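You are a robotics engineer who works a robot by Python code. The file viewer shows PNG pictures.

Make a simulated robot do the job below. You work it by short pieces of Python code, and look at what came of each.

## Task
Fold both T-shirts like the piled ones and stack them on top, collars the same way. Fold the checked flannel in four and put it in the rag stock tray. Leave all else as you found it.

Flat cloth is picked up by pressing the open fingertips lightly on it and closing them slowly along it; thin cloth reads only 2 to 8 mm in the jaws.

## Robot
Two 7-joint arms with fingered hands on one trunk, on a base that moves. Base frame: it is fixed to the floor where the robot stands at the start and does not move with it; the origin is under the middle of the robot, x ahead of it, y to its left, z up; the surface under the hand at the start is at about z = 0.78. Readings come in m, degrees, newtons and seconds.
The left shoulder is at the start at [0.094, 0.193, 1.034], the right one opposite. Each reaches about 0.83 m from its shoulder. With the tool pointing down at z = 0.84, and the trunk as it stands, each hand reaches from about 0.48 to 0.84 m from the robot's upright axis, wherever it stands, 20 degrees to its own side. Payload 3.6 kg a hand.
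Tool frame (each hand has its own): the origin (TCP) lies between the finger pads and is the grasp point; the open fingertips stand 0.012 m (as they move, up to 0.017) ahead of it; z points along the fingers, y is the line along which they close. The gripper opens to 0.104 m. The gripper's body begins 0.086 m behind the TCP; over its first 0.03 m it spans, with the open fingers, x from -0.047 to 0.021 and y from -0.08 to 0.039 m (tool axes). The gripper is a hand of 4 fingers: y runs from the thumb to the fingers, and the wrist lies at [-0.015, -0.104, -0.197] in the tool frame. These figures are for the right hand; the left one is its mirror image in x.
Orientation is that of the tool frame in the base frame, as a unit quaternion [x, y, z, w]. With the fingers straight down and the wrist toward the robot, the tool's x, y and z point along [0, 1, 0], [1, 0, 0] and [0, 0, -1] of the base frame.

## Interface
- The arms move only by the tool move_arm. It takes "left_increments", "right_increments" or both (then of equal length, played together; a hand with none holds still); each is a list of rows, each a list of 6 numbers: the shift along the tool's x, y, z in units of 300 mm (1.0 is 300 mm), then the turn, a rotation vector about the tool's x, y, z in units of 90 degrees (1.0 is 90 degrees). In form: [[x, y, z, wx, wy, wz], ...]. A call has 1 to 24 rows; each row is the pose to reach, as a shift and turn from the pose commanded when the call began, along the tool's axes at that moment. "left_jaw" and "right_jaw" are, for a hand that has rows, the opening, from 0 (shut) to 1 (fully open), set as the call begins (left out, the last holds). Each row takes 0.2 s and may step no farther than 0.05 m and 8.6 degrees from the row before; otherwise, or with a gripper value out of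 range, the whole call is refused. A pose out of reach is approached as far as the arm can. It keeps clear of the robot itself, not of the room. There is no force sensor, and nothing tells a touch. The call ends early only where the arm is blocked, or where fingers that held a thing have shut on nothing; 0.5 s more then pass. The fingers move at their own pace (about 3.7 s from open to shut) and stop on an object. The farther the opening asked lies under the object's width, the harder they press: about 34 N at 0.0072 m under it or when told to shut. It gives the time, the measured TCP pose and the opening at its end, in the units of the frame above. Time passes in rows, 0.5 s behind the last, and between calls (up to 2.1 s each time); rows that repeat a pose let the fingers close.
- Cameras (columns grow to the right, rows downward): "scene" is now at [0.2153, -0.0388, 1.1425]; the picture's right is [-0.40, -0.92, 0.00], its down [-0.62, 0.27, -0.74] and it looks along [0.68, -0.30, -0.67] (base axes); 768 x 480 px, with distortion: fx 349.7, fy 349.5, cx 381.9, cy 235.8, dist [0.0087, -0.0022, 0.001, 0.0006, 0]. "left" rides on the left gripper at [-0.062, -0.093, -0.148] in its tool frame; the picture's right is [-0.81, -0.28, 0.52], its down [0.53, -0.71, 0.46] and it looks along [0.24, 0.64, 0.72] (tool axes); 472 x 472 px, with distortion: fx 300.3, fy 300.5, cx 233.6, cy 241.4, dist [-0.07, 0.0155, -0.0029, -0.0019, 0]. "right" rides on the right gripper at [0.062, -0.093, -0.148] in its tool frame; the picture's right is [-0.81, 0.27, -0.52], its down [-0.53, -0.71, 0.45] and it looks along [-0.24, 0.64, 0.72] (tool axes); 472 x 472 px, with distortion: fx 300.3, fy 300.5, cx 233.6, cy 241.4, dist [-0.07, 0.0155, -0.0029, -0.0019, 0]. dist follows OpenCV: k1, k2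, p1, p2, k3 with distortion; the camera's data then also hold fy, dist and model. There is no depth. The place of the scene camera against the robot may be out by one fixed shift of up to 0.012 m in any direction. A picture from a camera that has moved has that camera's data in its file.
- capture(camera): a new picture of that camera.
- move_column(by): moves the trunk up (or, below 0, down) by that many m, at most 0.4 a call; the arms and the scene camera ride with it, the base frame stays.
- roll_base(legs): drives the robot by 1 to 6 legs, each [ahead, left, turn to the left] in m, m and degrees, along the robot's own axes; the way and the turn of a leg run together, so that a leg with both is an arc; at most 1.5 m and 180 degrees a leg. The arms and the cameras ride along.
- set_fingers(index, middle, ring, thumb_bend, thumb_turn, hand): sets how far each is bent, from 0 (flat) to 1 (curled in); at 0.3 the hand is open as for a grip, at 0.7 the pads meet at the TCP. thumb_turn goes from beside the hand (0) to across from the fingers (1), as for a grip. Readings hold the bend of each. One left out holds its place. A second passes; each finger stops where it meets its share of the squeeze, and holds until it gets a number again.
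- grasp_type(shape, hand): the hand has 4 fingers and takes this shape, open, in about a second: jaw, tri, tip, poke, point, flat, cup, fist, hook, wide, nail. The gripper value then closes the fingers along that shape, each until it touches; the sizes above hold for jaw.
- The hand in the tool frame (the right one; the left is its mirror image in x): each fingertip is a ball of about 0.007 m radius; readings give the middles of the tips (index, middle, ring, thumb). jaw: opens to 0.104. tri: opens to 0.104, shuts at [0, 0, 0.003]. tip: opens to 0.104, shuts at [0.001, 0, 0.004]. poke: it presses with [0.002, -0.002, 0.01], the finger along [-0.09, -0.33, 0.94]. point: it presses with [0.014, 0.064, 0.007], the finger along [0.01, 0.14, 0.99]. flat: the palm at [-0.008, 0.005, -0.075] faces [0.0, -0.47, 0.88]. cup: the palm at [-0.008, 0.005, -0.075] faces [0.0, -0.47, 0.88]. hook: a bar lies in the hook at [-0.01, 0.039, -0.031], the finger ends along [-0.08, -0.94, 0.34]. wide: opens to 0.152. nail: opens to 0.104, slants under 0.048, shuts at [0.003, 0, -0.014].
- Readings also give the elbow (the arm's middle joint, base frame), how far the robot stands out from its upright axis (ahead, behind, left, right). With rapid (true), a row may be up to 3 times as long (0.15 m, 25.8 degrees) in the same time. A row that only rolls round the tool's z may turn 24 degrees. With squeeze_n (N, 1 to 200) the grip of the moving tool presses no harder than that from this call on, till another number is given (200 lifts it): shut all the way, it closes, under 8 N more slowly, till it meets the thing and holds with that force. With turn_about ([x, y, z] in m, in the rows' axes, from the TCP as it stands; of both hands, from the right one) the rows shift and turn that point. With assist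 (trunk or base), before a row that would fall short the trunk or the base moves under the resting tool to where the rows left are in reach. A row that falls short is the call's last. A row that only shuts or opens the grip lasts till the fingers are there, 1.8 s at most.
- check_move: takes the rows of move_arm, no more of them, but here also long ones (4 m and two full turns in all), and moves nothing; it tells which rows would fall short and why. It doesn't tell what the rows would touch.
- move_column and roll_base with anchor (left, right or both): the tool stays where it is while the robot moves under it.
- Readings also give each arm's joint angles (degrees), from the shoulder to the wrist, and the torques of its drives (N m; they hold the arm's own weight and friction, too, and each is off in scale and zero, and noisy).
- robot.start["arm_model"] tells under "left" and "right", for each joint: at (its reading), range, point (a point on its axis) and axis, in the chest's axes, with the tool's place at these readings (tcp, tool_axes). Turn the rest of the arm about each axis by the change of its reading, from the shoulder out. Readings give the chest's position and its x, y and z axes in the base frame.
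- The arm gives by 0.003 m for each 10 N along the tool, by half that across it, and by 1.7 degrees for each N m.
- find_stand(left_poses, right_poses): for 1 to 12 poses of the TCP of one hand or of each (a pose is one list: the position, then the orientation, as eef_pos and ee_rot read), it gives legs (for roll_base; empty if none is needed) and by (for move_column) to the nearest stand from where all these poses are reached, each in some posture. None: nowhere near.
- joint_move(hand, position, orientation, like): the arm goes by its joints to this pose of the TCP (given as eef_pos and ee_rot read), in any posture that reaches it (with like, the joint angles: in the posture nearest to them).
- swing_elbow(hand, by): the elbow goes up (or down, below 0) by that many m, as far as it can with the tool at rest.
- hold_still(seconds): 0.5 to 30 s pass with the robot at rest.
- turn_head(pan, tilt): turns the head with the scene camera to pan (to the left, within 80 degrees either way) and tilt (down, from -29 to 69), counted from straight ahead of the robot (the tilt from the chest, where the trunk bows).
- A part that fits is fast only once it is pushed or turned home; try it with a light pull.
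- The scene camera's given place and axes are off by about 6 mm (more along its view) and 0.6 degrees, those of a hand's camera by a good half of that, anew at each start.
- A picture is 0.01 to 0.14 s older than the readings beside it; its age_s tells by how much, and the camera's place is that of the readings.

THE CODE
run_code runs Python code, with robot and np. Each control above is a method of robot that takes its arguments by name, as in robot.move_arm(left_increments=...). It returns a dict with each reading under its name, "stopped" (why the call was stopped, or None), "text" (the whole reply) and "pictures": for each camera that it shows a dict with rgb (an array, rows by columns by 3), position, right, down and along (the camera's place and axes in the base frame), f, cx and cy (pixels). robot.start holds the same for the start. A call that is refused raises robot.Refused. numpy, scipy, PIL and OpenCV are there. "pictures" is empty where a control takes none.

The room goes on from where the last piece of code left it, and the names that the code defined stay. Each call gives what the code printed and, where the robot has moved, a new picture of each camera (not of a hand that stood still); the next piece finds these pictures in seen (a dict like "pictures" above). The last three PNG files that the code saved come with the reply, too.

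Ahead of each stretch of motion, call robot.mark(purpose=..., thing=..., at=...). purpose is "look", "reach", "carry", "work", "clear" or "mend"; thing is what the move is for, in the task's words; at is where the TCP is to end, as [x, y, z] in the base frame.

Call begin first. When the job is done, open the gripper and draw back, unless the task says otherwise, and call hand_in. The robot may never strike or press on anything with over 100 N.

Request:
begin()

```text
The code runs in /workdir/runs/start0.
time_s: 0.0
left_eef_pos: [0.5986, 0.0859, 0.98]
left_ee_rot: [0.707, 0.707, 0.0, 0.0]
left_finger_gap: 0.1038
left_shape: jaw
left_bend: [0.3, 0.3, 0.3, 0.3, 0.97]
left_fingertips: [[-0.0058, 0.058, 0.0027], [0.0111, 0.059, 0.0031], [0.0284, 0.0606, -0.0005], [0.0005, -0.0585, 0.0017]]
left_joint angles: [129.4, 32.1, -67.8, 98.8, 62.6, -96.4, 59.5]
left_joint torques: [19.54, -0.6, 5.71, 1.53, -0.56, 0.48, -0.22]
left_elbow: [0.371, 0.336, 1.061]
right_eef_pos: [0.4774, -0.3572, 1.0105]
right_ee_rot: [0.707, 0.707, 0.001, -0.001]
right_finger_gap: 0.1038
right_shape: jaw
right_bend: [0.3, 0.3, 0.3, 0.3, 0.97]
right_fingertips: [[0.0064, 0.0581, 0.0023], [-0.0105, 0.0589, 0.0044], [-0.0281, 0.0591, -0.0002], [-0.0003, -0.0596, 0.0022]]
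right_joint angles: [45.0, 120.1, 3.9, 114.3, 106.3, -55.7, 28.0]
right_joint torques: [5.21, 12.07, 6.68, -2.41, -0.17, 0.42, 0.05]
right_elbow: [0.098, -0.461, 1.195]
trunk travel left (down, up): [-0.262, 0.274]
robot x, y, heading: [-0.0025, 0.0037, -0.1]
stands out: [0.68, 0.29, 0.41, 0.54]
chest position: [0.0774, -0.0, 1.0459]
chest axes: [[0.8075, 0.0, -0.5899], [0.0, 1.0, 0.0], [0.5899, 0.0, 0.8075]]
head pan, tilt: [-23.7, 42.4]
at 0 s; pictures: scene, right, left
```

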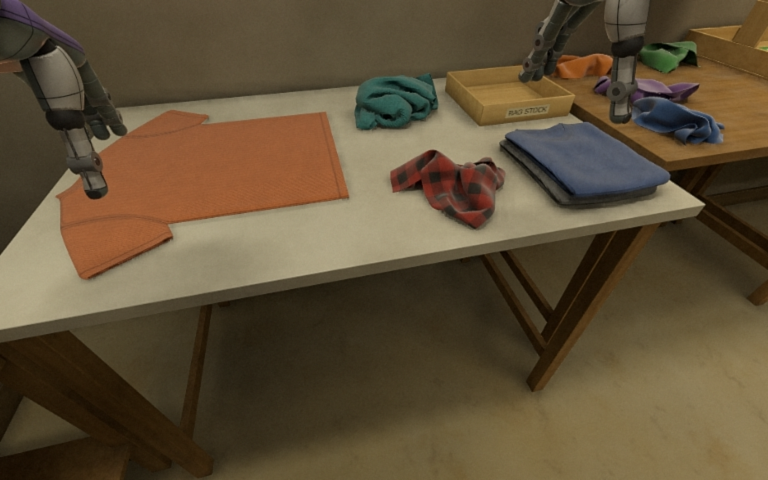

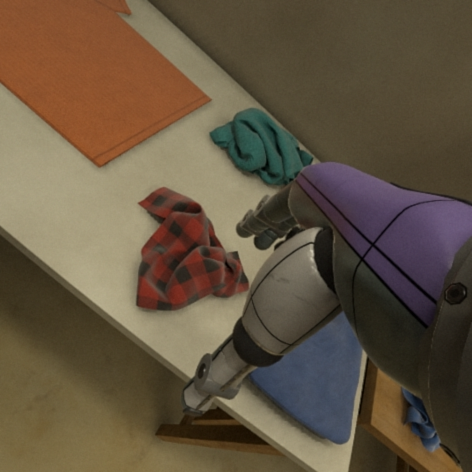

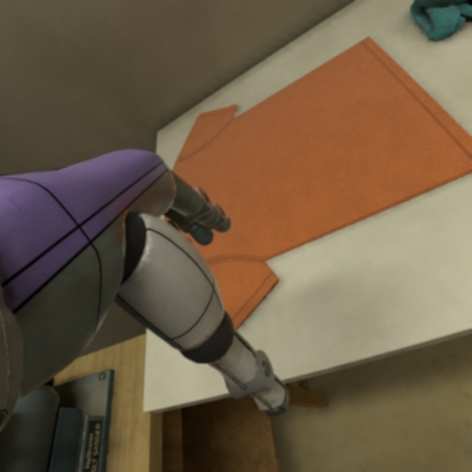

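```python
import numpy as np, cv2
from PIL import Image
print(robot.start.keys())
P=robot.start['pictures']
for k,v in P.items():
    print(k,{a:(b if a!='rgb' else b.shape) for a,b in v.items()})
print(robot.start['arm_model'])
im=Image.fromarray(P['scene']['rgb'])
im.resize((1536,960),Image.LANCZOS).save('s0.png')
im.crop((480,100,720,230)).resize((1440,780),Image.LANCZOS).save('s1.png')
im.crop((330,50,590,240)).resize((1300,950),Image.LANCZOS).save('s2.png')
```

```text
dict_keys(['stopped', 'text', 'time_s', 'left_eef_pos', 'left_ee_rot', 'left_finger_gap', 'left_shape', 'left_bend', 'left_fingertips', 'left_joint angles', 'left_joint torques', 'left_elbow', 'right_eef_pos', 'right_ee_rot', 'right_finger_gap', 'right_shape', 'right_bend', 'right_fingertips', 'right_joint angles', 'right_joint torques', 'right_elbow', 'trunk travel left (down, up)', 'robot x, y, heading', 'stands out', 'chest position', 'chest axes', 'head pan, tilt', 'pictures', 'arm_model'])
scene {'position': array([ 0.2153, -0.0388,  1.1425]), 'right': array([-0.4027, -0.9153,  0.    ]), 'down': array([-0.6177,  0.2718, -0.738 ]), 'along': array([ 0.6755, -0.2972, -0.6748]), 'f': 349.7, 'cx': 381.9, 'cy': 235.8, 'fy': 349.5, 'dist': array([ 0.0087, -0.0022,  0.001 ,  0.0006,  0.    ]), 'model': 'radial', 'age_s': 0.094, 'rgb': (480, 768, 3)}
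right {'position': array([ 0.386 , -0.2949,  1.1579]), 'right': array([ 0.2743, -0.8115,  0.5159]), 'down': array([-0.7142, -0.5312, -0.4558]), 'along': array([ 0.6439, -0.2434, -0.7254]), 'f': 300.3, 'cx': 233.6, 'cy': 241.4, 'fy': 300.5, 'dist': array([-0.07  ,  0.0155, -0.0029, -0.0019,  0.    ]), 'model': 'radial', 'age_s': 0.069, 'rgb': (472, 472, 3)}
left {'position': array([0.506 , 0.0241, 1.1281]), 'right': array([-0.276 , -0.8102, -0.5172]), 'down': array([-0.713 ,  0.5334, -0.4551]), 'along': array([ 0.6446,  0.2431, -0.7249]), 'f': 300.3, 'cx': 233.6, 'cy': 241.4, 'fy': 300.5, 'dist': array([-0.07  ,  0.0155, -0.0029, -0.0019,  0.    ]), 'model': 'radial', 'age_s': 0.08, 'rgb': (472, 472, 3)}
{'left': {'at': [129.42, 32.13, -67.83, 98.78, 62.55, -96.4, 59.5], 'range': [[-66.0, 170.0], [-23.0, 147.0], [-147.0, 147.0], [2.0, 144.0], [-164.0, 164.0], [-115.0, 115.0], [-172.0, 172.0]], 'point': [[0.02, 0.1246, 0.0], [0.02, 0.1926, 0.0], [0.0812, 0.2424, 0.0503], [0.2282, 0.3357, 0.1854], [0.2513, 0.2686, 0.251], [0.2591, 0.1009, 0.3519], [0.3117, 0.1009, 0.336]], 'axis': [[0.0, -1.0, 0.0], [-0.635, 0.0, 0.7725], [-0.6542, -0.5319, -0.5377], [0.7431, -0.3195, -0.588], [-0.0395, 0.8562, -0.5151], [-0.2503, -0.5075, -0.8245], [-0.9569, 0.0004, 0.2903]], 'slides': [False, False, False, False, False, False, False], 'tcp': [0.4597, 0.0858, 0.2542], 'tool_axes': [[0.0004, 1.0, -0.0001], [0.8077, -0.0002, 0.5896], [0.5896, -0.0003, -0.8077]]}, 'right': {'at': [45.02, 120.15, 3.93, 114.31, 106.34, -55.73, 28.0], 'range': [[-66.0, 170.0], [-23.0, 147.0], [-147.0, 147.0], [2.0, 144.0], [-164.0, 164.0], [-115.0, 115.0], [-172.0, 172.0]], 'point': [[0.02, -0.1246, 0.0], [0.02, -0.1926, 0.0], [-0.0133, -0.2736, 0.0332], [-0.0715, -0.4614, 0.1326], [-0.0038, -0.4483, 0.2003], [0.1432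, -0.3724, 0.3051], [0.1959, -0.3724, 0.2891]], 'axis': [[0.0, -1.0, 0.0], [-0.7068, 0.0, -0.7074], [-0.3553, -0.8647, 0.355], [-0.6587, 0.501, 0.5613], [0.7507, 0.3874, 0.5352], [0.1366, -0.8836, 0.4479], [0.9569, 0.0007, -0.2905]], 'slides': [False, False, False, False, False, False, False], 'tcp': [0.3438, -0.3572, 0.2073], 'tool_axes': [[-0.0003, 1.0, 0.0015], [0.8079, -0.0006, 0.5894], [0.5894, 0.0014, -0.8079]]}}
at 0 s; pictures: s0.png, s1.png, s2.png
```

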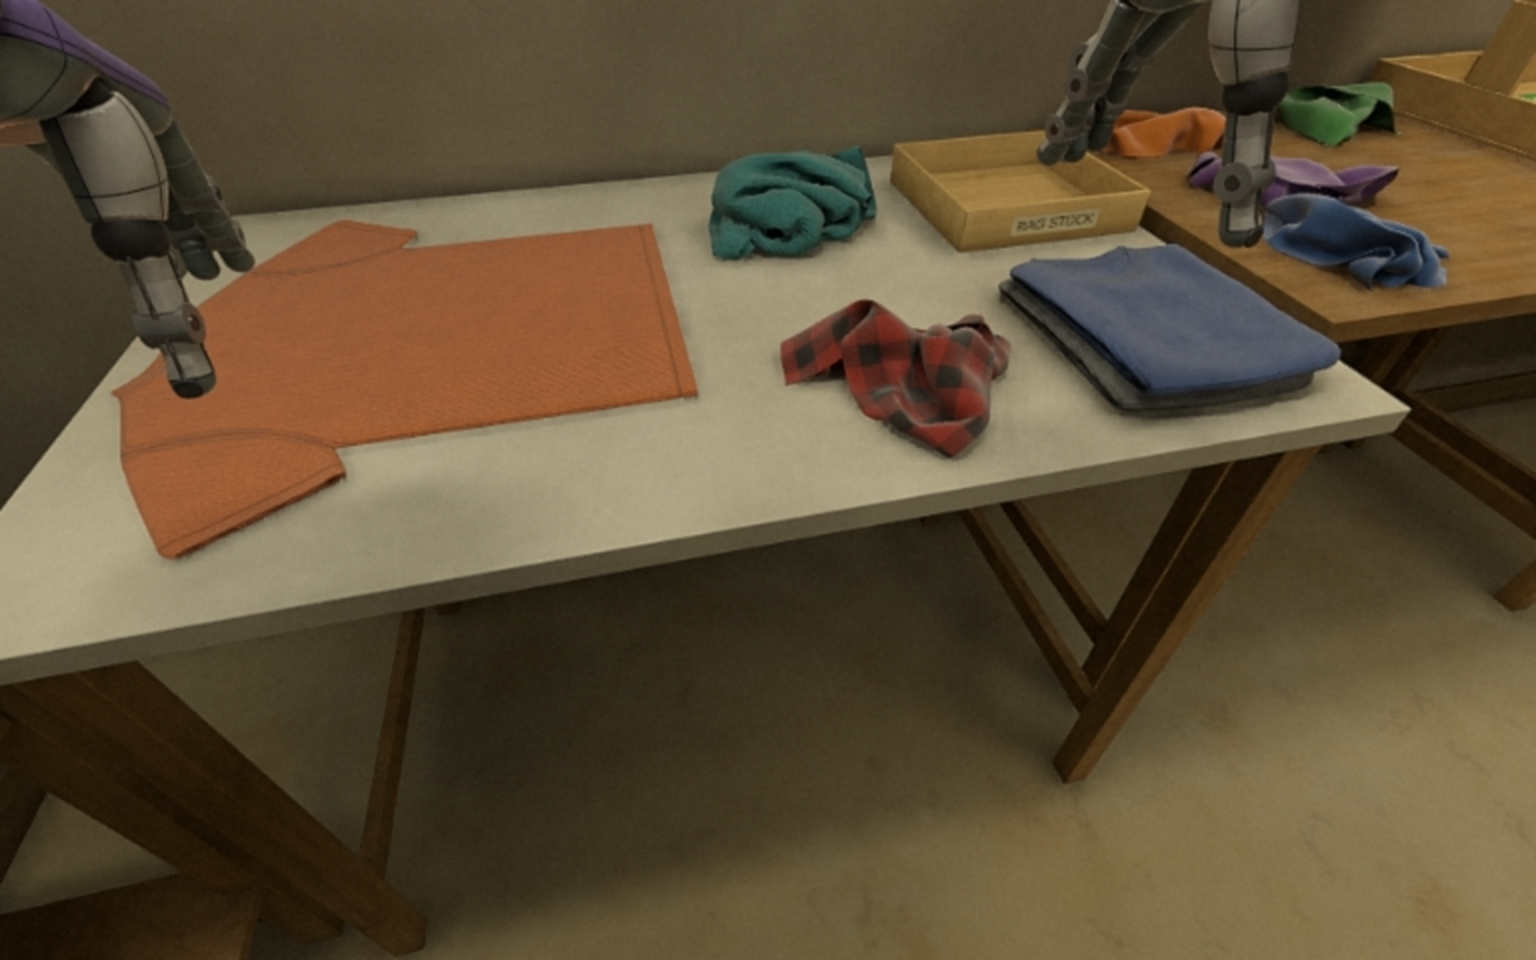

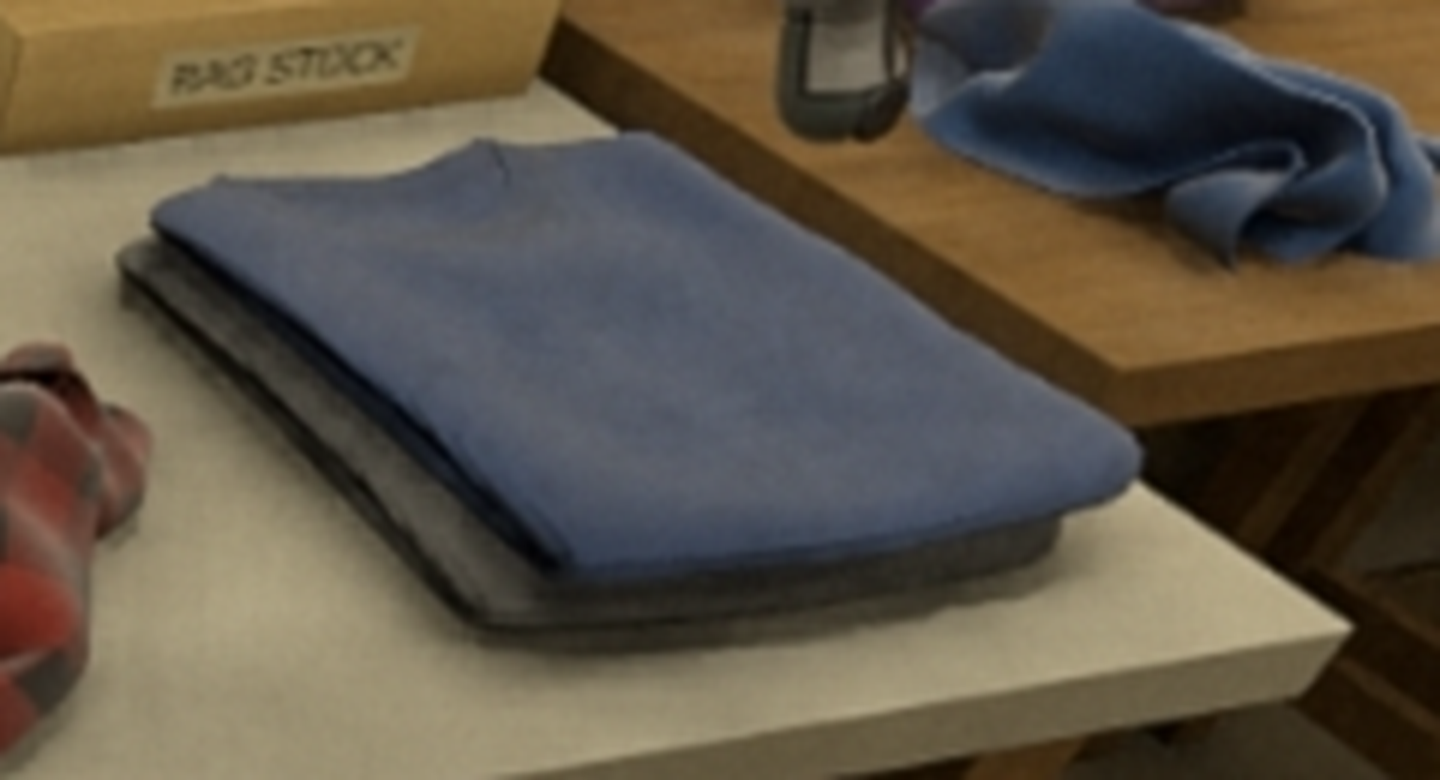

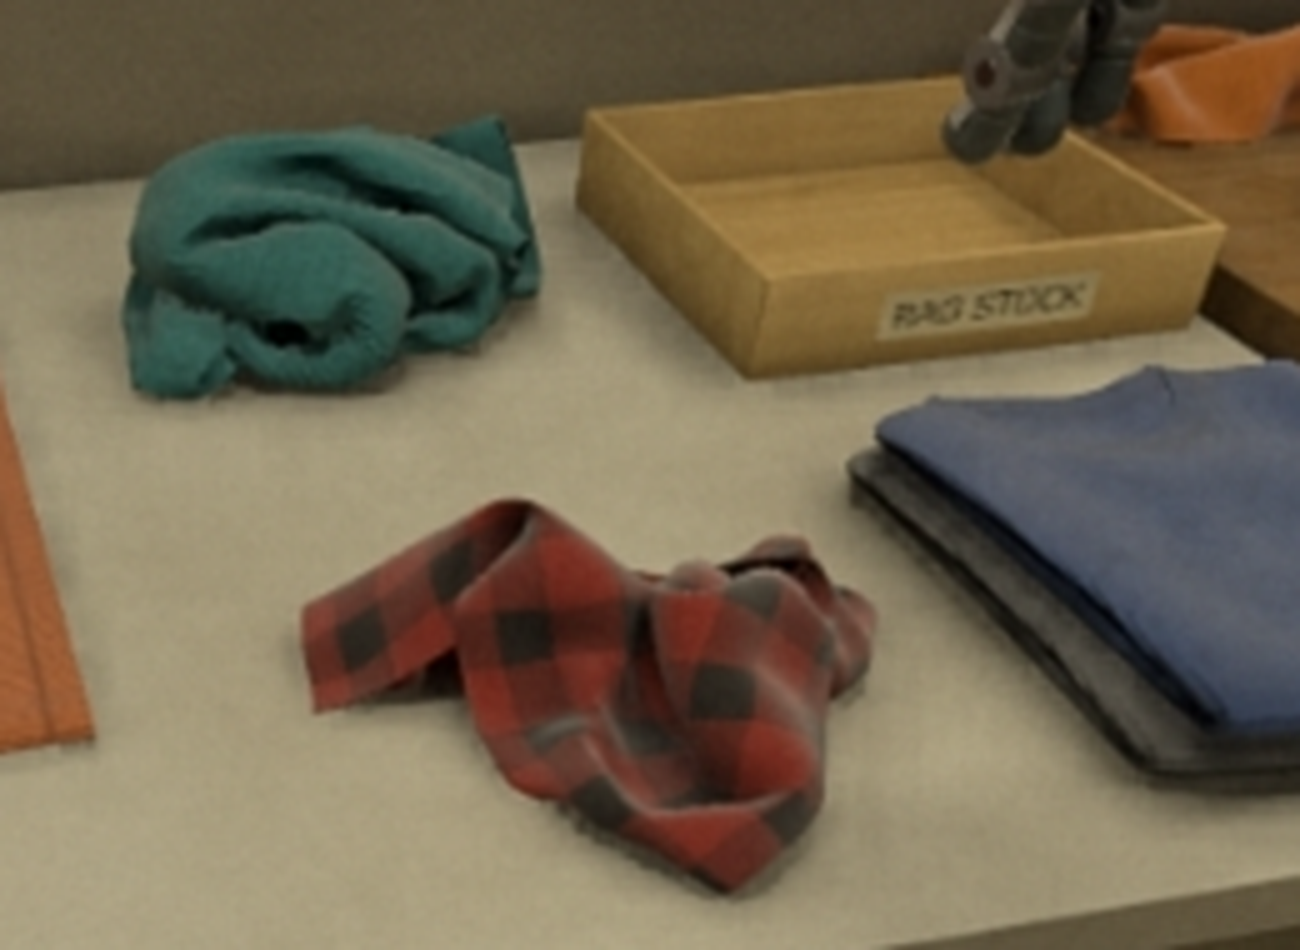

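```python
from scipy.spatial.transform import Rotation as Rot, Slerp
from PIL import ImageDraw
def Kof(c): return np.array([[c['f'],0,c['cx']],[0,c.get('fy',c['f']),c['cy']],[0,0,1.]])
def Rof(c): return np.array([c['right'],c['down'],c['along']],float)
def ray(c,u,v):
    p=cv2.undistortPoints(np.array([[[u,v]]],float),Kof(c),np.array(c['dist'],float))[0,0]
    d=Rof(c).T@np.array([p[0],p[1],1.]); return d/np.linalg.norm(d)
def onz(c,u,v,z=0.78):
    d=ray(c,u,v); o=np.array(c['position']); return o+d*(z-o[2])/d[2]
def proj(c,X):
    X=np.asarray(X,float).reshape(-1,3)
    q=(X-np.array(c['position']))@Rof(c).T
    z=np.maximum(q[:,2],1e-3); x=q[:,0]/z; y=q[:,1]/z
    k1,k2,p1,p2,k3=c['dist']; r2=x*x+y*y
    bad=(q[:,2]<0.01)|(r2>3.0)
    g=1+k1*r2+k2*r2*r2+k3*r2**3
    xd=x*g+2*p1*x*y+p2*(r2+2*x*x); yd=y*g+p1*(r2+2*y*y)+2*p2*x*y
    uv=np.stack([c['f']*xd+c['cx'],c.get('fy',c['f'])*yd+c['cy']],1); uv[bad]=-1e4
    return uv
def tri(obs):
    A=np.zeros((3,3));b=np.zeros(3);L=[]
    for c,u,v in obs:
        d=ray(c,u,v);o=np.array(c['position']);M=np.eye(3)-np.outer(d,d);A+=M;b+=M@o;L.append((M,o))
    X=np.linalg.solve(A,b)
    return X,[round(float(np.linalg.norm(M@(X-o))),4) for M,o in L]
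def ortho(c,x0,x1,y0,y1,z=0.78,res=0.001,grid=0.05,name=None,gain=1.0,pts=None):
    # up = +x, left = +y
    xs=np.arange(x1,x0,-res); ys=np.arange(y1,y0,-res)
    Y,X=np.meshgrid(ys,xs)
    uv=proj(c,np.stack([X.ravel(),Y.ravel(),np.full(X.size,z)],1)).astype(np.float32)
    o=cv2.remap(np.ascontiguousarray(c['rgb']),uv[:,0].reshape(X.shape),uv[:,1].reshape(X.shape),cv2.INTER_CUBIC)
    o=np.clip(o.astype(float)*gain,0,255).astype(np.uint8)
    im=Image.fromarray(o); d=ImageDraw.Draw(im,'RGBA')
    if grid:
        for x in np.arange(np.ceil(x0/grid)*grid,x1,grid):
            r=(x1-x)/res; d.line([(0,r),(im.size[0],r)],fill=(255,255,255,50)); d.text((2,r-11),'%.2f'%x,fill=(255,255,0,255))
        for y in np.arange(np.ceil(y0/grid)*grid,y1,grid):
            r=(y1-y)/res; d.line([(r,0),(r,im.size[1])],fill=(255,255,255,50)); d.text((r+2,2),'%.2f'%y,fill=(0,255,255,255))
    if pts is not None:
        for p in pts:
            a=(y1-p[1])/res;b=(x1-p[0])/res; d.ellipse([a-3,b-3,a+3,b+3],outline=(0,255,0,255))
    if name: im.save(name)
    return im
def crop(c,box,s,name,gain=1.0,grid=20):
    a=np.clip(c['rgb'].astype(float)*gain,0,255).astype(np.uint8)
    im=Image.fromarray(a).crop(box); im=im.resize((im.size[0]*s,im.size[1]*s),Image.BICUBIC)
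    d=ImageDraw.Draw(im,'RGBA')
    if grid:
        for u in range((box[0]//grid+1)*grid,box[2],grid):
            r=(u-box[0]+.5)*s; d.line([(r,0),(r,8)],fill=(0,255,255,255)); d.text((r+2,8),str(u),fill=(0,255,255,255))
        for v in range((box[1]//grid+1)*grid,box[3],grid):
            r=(v-box[1]+.5)*s; d.line([(0,r),(8,r)],fill=(255,255,0,255)); d.text((10,r-5),str(v),fill=(255,255,0,255))
    im.save(name)
np.set_printoptions(precision=4,suppress=True,linewidth=160)
ortho(P['scene'],0.3,1.2,-1.0,0.45,name='o0.png',gain=1.3)
ortho(P['left'],0.3,1.2,-1.0,0.45,name='o1.png',gain=1.3)
ortho(P['right'],0.3,1.2,-1.0,0.45,name='o2.png',gain=1.3)
```

```text
at 0 s; pictures: o0.png, o1.png, o2.png
```

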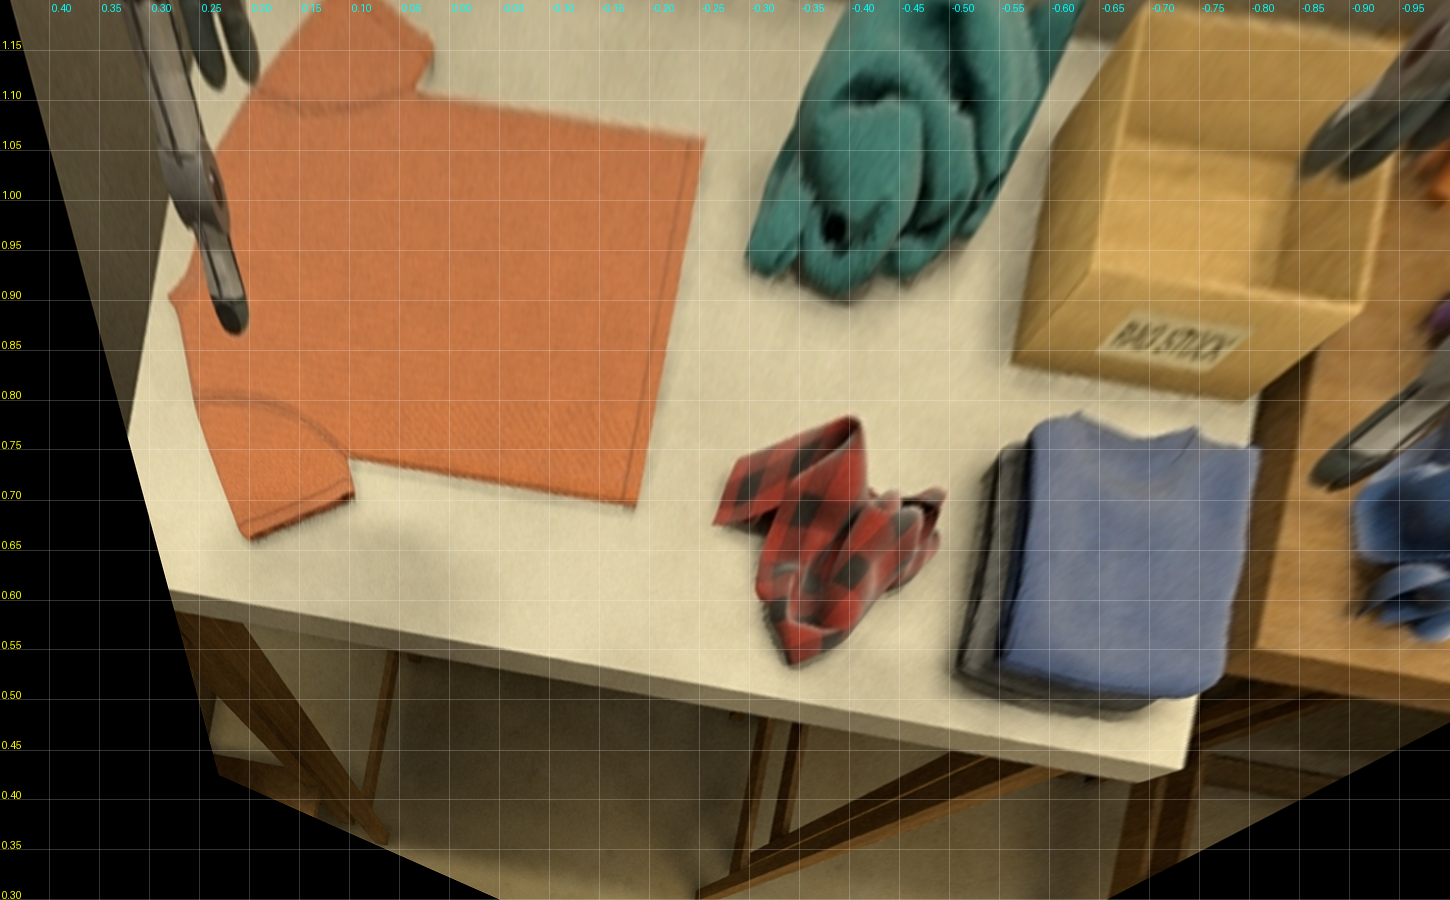

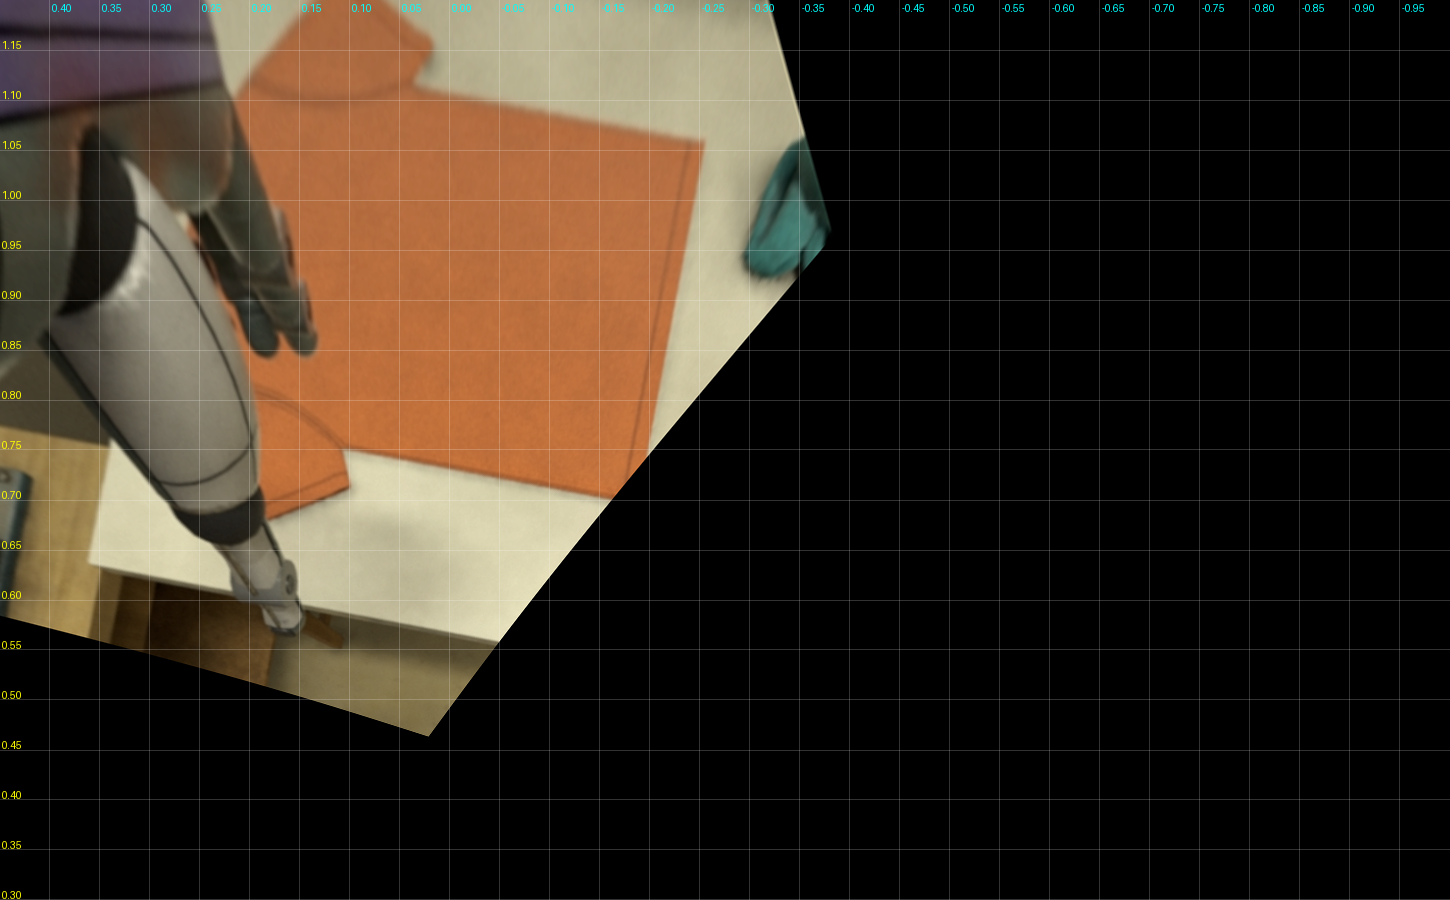

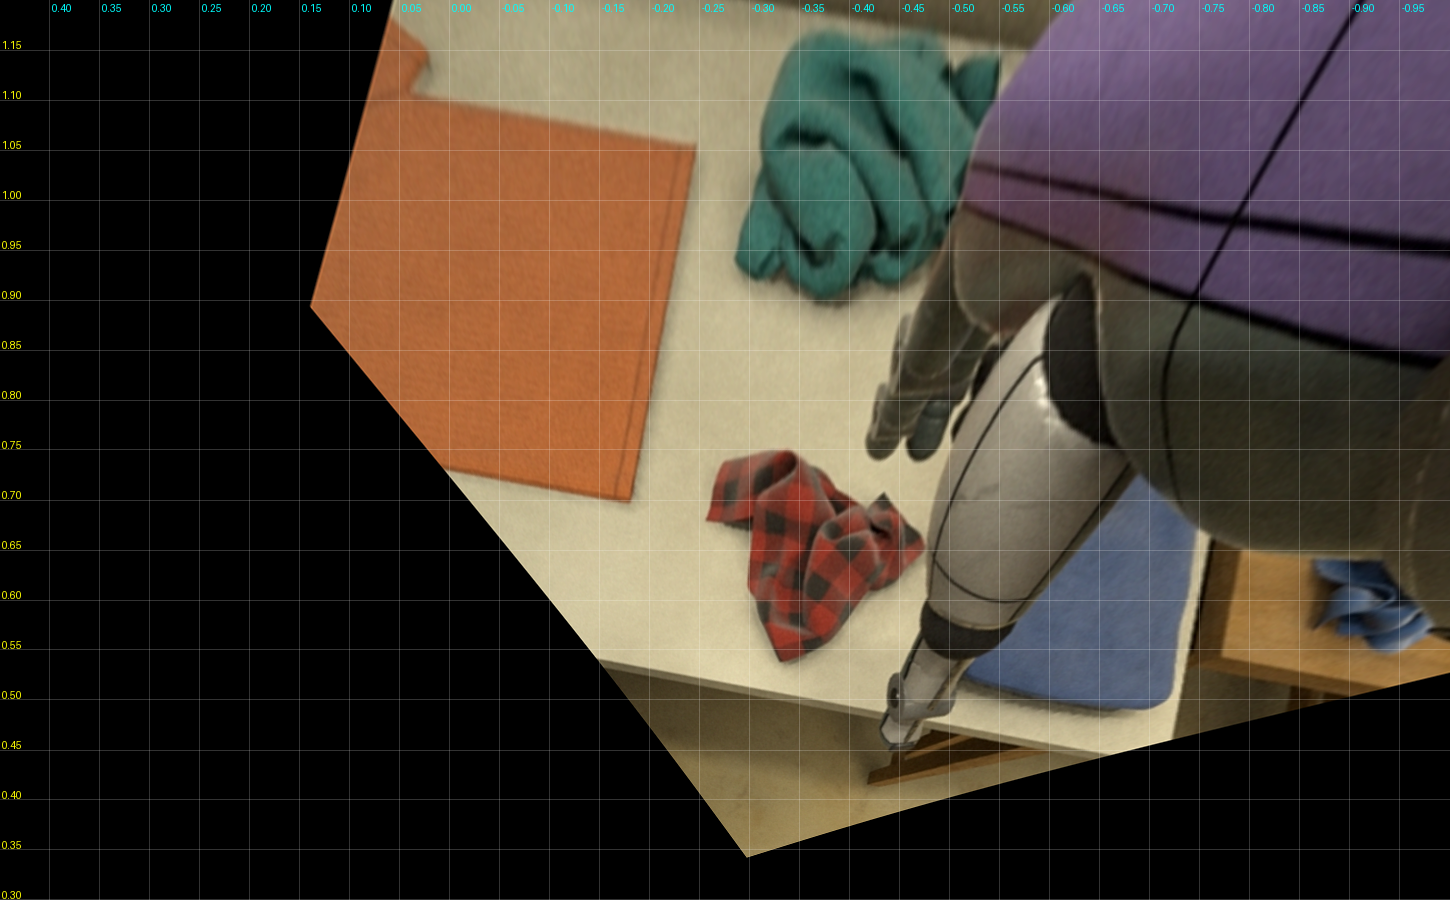

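```python
S,Lc,Rc=P['scene'],P['left'],P['right']
print('hem near',tri([(S,348.5,197.5),(Rc,100.5,166)]))
print('hem far',tri([(S,326,112),(Rc,211,100),(Lc,369,37)]))
print('sleeve in',tri([(S,172.5,237.5),(Lc,279,279.5)]))
print('armpit',tri([(S,168.5,223.5),(Lc,265,261)]))
print('flannel corner',tri([(S,392.5,192),(Rc,138,203)]))
print('table corners',onz(S,705,205),onz(Lc,144,411),onz(Lc,157,131),onz(S,0,329),onz(S,120,108),onz(S,440,78))
print('feet',onz(S,205,476,0),onz(S,536,391,0),onz(Rc,160,438,0),onz(Lc,325,404,0), onz(S,760,303,0), onz(S,222,305,0))
crop(S,(30,170,230,300),7,'a.png',1.4)
crop(S,(0,280,400,480),4,'b.png',2.2)
crop(S,(420,180,768,420),4,'c.png',2.2)
```

```text
hem near (array([ 0.6944, -0.1832,  0.7828]), [0.0038, 0.0038])
hem far (array([ 1.0396, -0.2482,  0.7874]), [0.003, 0.0017, 0.0022])
sleeve in (array([0.7205, 0.1015, 0.7674]), [0.0013, 0.0013])
armpit (array([0.7597, 0.1081, 0.7679]), [0.002, 0.002])
flannel corner (array([ 0.6728, -0.2585,  0.7857]), [0.0026, 0.0026])
table corners [ 0.4298 -0.7291  0.78  ] [0.6373 0.36   0.78  ] [1.3123 0.233  0.78  ] [0.6113 0.2815 0.78  ] [1.2901 0.218  0.78  ] [ 1.1564 -0.645   0.78  ]
feet [0.6579 0.2996 0.    ] [ 0.4734 -0.6992  0.    ] [ 0.4743 -0.6914  0.    ] [0.6629 0.307  0.    ] [ 0.3937 -1.7583  0.    ] [1.2422 0.2039 0.    ]
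at 0 s; pictures: a.png, b.png, c.png
```

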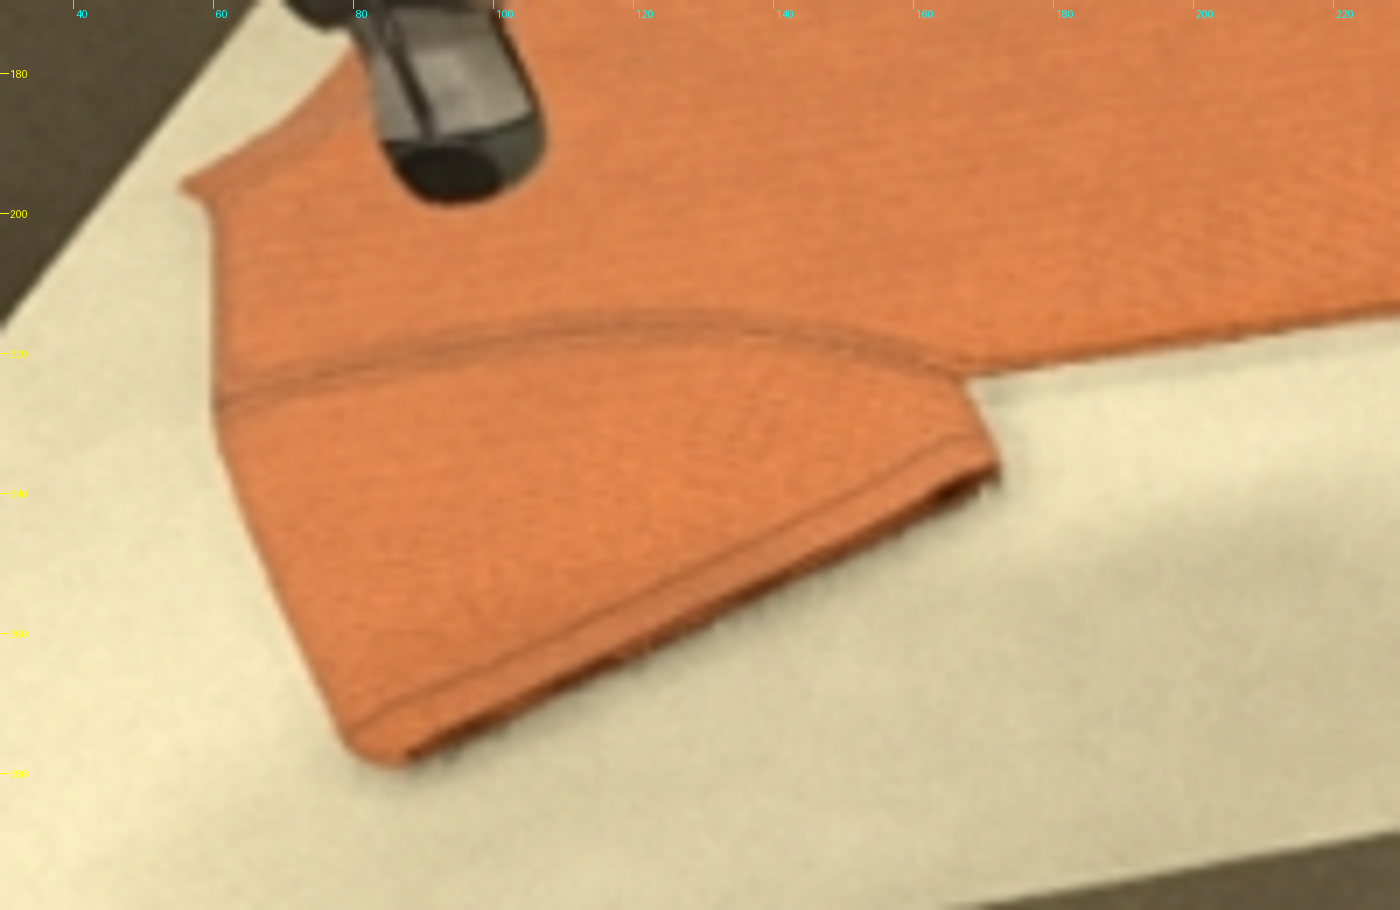

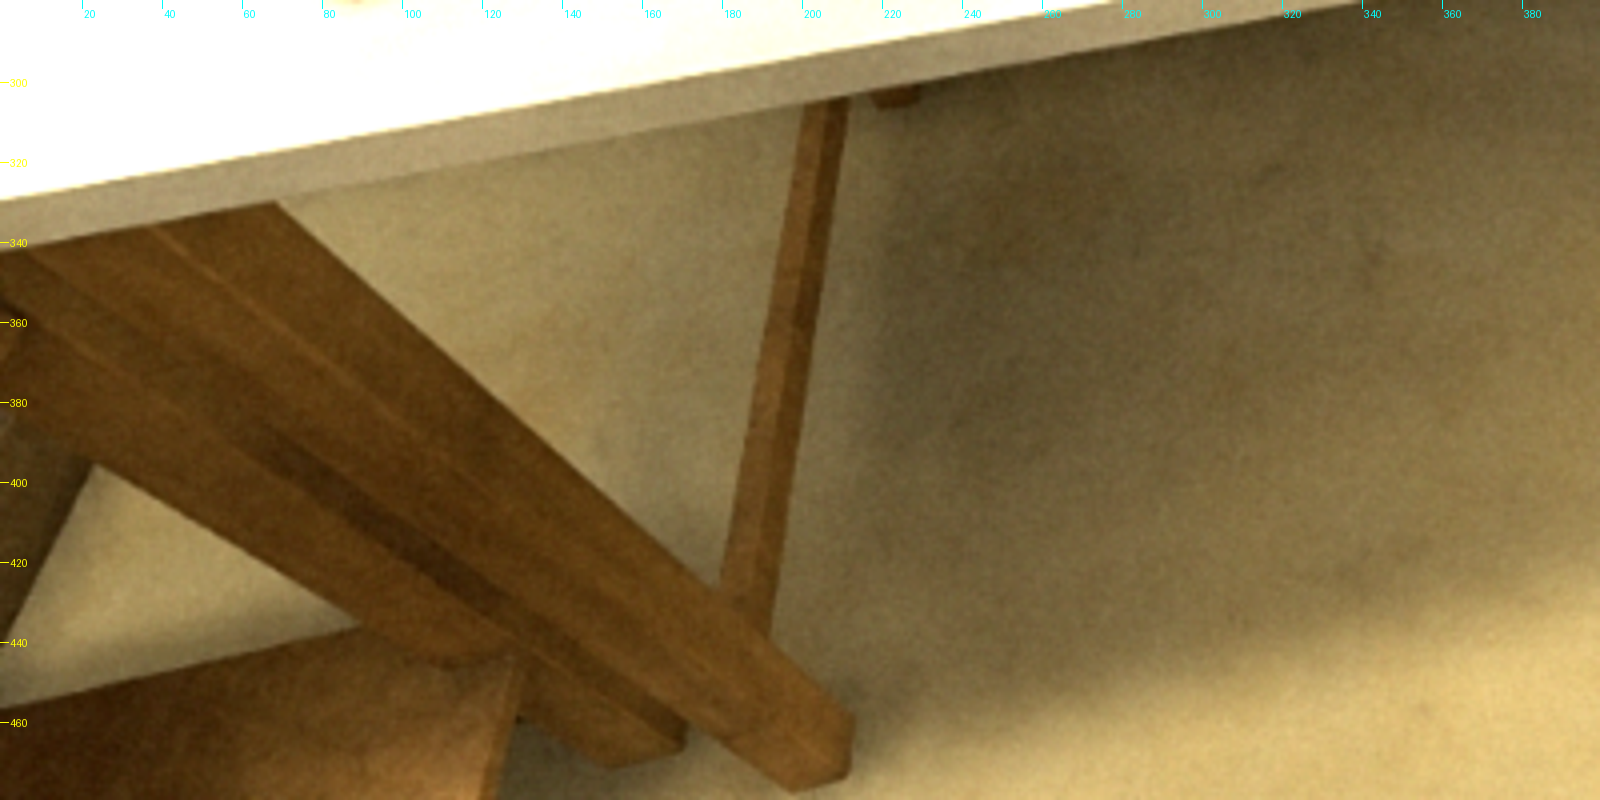

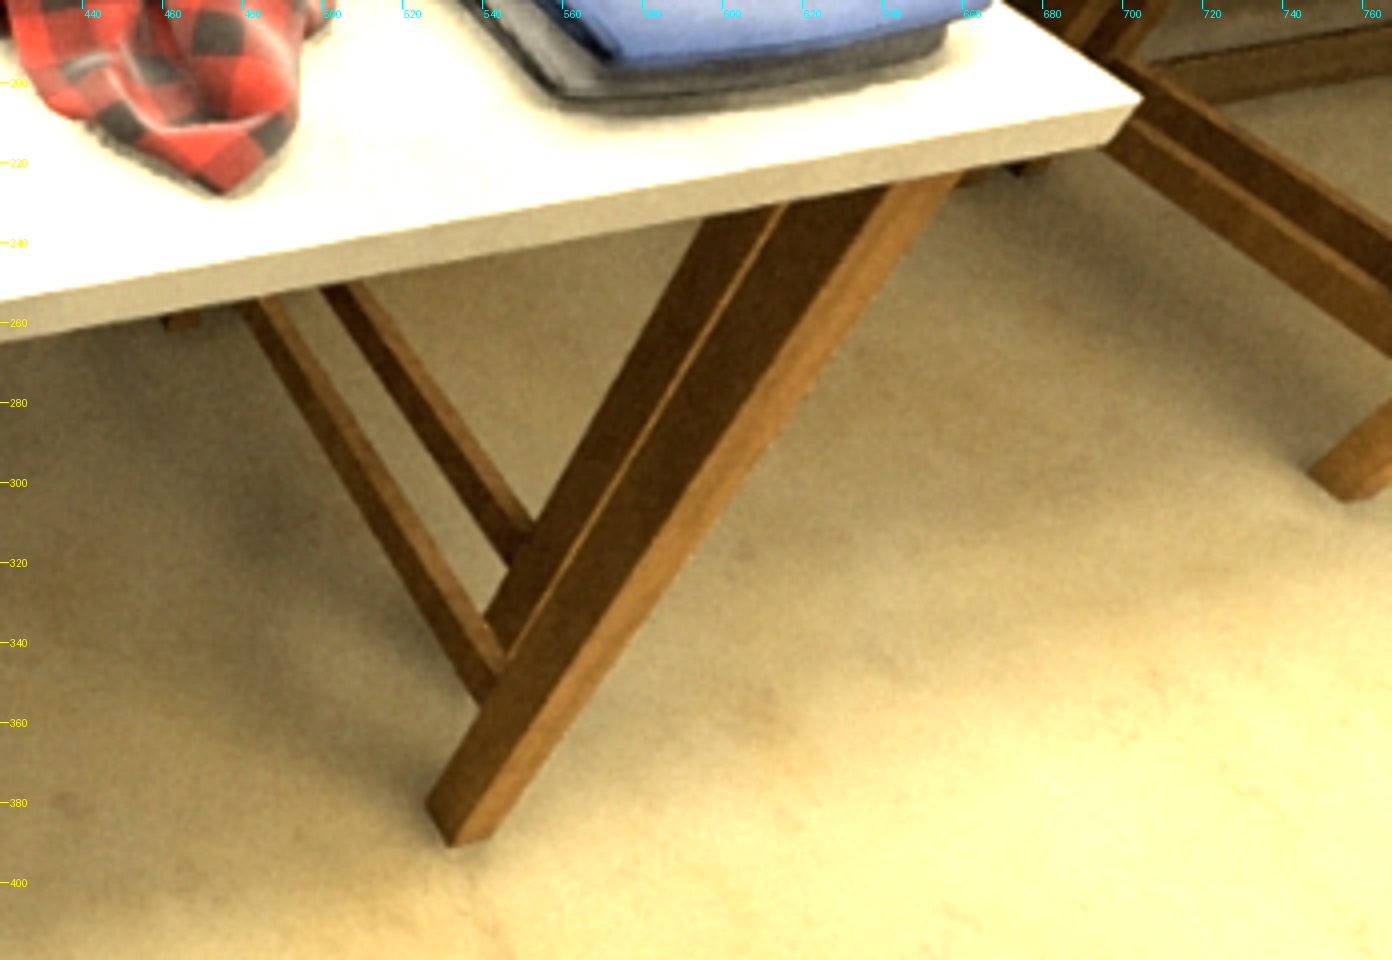

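```python
robot.mark(purpose="look",thing="room for the base between the table legs",at=list(robot.start['left_eef_pos']))
r=robot.turn_head(pan=0,tilt=69)
print(r['text'])
c=r['pictures']['scene']; C1=c
ortho(c,-0.2,0.9,-0.8,0.8,z=0.0,res=0.0015,grid=0.1,name='a.png',gain=1.6)
```

```text
time_s: 1.3
left_eef_pos: [0.5986, 0.0858, 0.98]
left_ee_rot: [0.707, 0.707, 0.0, 0.0]
left_finger_gap: 0.1038
left_shape: jaw
left_bend: [0.3, 0.3, 0.3, 0.3, 0.97]
left_fingertips: [[-0.0058, 0.058, 0.0027], [0.0111, 0.059, 0.0031], [0.0284, 0.0606, -0.0005], [0.0005, -0.0585, 0.0017]]
left_joint angles: [129.4, 32.1, -67.8, 98.8, 62.6, -96.4, 59.5]
left_joint torques: [19.37, -0.73, 5.82, 1.35, -0.58, 0.47, -0.23]
left_elbow: [0.371, 0.336, 1.061]
right_eef_pos: [0.4774, -0.3572, 1.0105]
right_ee_rot: [0.707, 0.707, 0.001, -0.001]
right_finger_gap: 0.1038
right_shape: jaw
right_bend: [0.3, 0.3, 0.3, 0.3, 0.97]
right_fingertips: [[0.0064, 0.0581, 0.0023], [-0.0105, 0.0589, 0.0044], [-0.0281, 0.0591, -0.0002], [-0.0003, -0.0596, 0.0022]]
right_joint angles: [45.0, 120.1, 3.9, 114.3, 106.3, -55.7, 28.0]
right_joint torques: [5.04, 12.08, 6.55, -2.46, -0.18, 0.4, 0.05]
right_elbow: [0.098, -0.461, 1.195]
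trunk travel left (down, up): [-0.262, 0.274]
robot x, y, heading: [-0.0025, 0.0037, -0.1]
stands out: [0.68, 0.29, 0.41, 0.54]
chest position: [0.0774, -0.0, 1.0459]
chest axes: [[0.8075, 0.0, -0.5899], [0.0, 1.0, 0.0], [0.5899, 0.0, 0.8075]]
head pan, tilt: [0.0, 68.8]
Traceback (most recent call last):
  File "code4", line 5, in <module>
    c=r['pictures']['scene']; C1=c
      ~~~~~~~~~~~~~^^^^^^^^^
KeyError: 'scene'
at 1 s; pictures: scene
```

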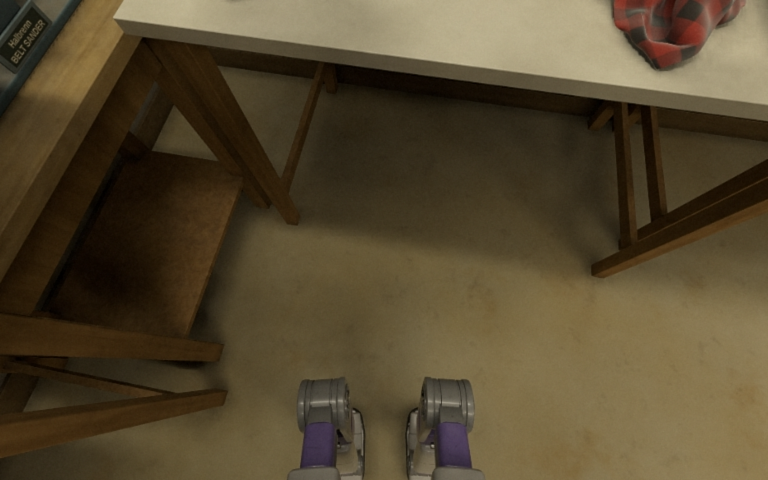

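```python
C1=seen['scene']; print({a:b for a,b in C1.items() if a!='rgb'})
TH=np.radians(-10.5)
U=np.array([np.cos(TH),np.sin(TH),0]); V=np.array([-np.sin(TH),np.cos(TH),0]); Z=np.array([0,0,1.])
RT=np.stack([U,V,Z],1)   # table->base
def T2B(p): return RT@np.asarray(p,float)
def B2T(p): return RT.T@np.asarray(p,float)
def tcam(c):
    d=dict(c)
    for k in ('position','right','down','along'): d[k]=B2T(c[k])
    return d
c=tcam(C1)
for n,(a,b,z) in dict(corner=(114,19,.78),edge2=(768,103,.78),edge3=(400,56,.78),footL=(292,225,0),footR=(598,277,0),benchleg=(222,360,0),benchleg2=(226,400,0),benchedge=(0,240,.76),benchedge2=(124,40,.76),sander=(0,105,.78),sander2=(65,0,.78),toe=(355,408,0.03),knee=(325,377,0.35),knee2=(325,377,0.45)).items(): print(n,onz(c,a,b,z))
ortho(c,-0.1,0.8,-0.7,0.9,z=0.78,res=0.0012,grid=0.1,name='a.png',gain=1.6)
ortho(tcam(P['left']),0.4,1.3,-0.3,0.9,z=0.78,res=0.001,grid=0.05,name='b.png',gain=1.4)
ortho(tcam(P['scene']),0.45,1.35,-0.8,0.55,z=0.78,res=0.001,grid=0.05,name='c.png',gain=1.3)
```

```text
{'position': array([0.1894, 0.0001, 1.1054]), 'right': array([ 0.0006, -1.    ,  0.    ]), 'down': array([-0.9321, -0.0005, -0.3621]), 'along': array([ 0.3621,  0.0002, -0.9321]), 'f': 349.7, 'cx': 381.9, 'cy': 235.8, 'fy': 349.5, 'dist': array([ 0.0087, -0.0022,  0.001 ,  0.0006,  0.    ]), 'model': 'radial', 'age_s': 0.069}
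corner [0.5462 0.4584 0.78  ]
edge2 [ 0.5556 -0.3522  0.78  ]
edge3 [0.5511 0.0796 0.78  ]
footL [0.5912 0.4238 0.    ]
footR [ 0.596  -0.5991  0.    ]
benchleg [0.1322 0.5083 0.    ]
benchleg2 [0.0318 0.4596 0.    ]
benchedge [0.2406 0.4525 0.76  ]
benchedge2 [0.5336 0.4531 0.76  ]
sander [0.3902 0.5239 0.78  ]
sander2 [0.5677 0.5393 0.78  ]
toe [0.0815 0.0909 0.03  ]
knee [0.1561 0.1448 0.35  ]
knee2 [0.1601 0.1302 0.45  ]
at 1 s; pictures: a.png, b.png, c.png
```

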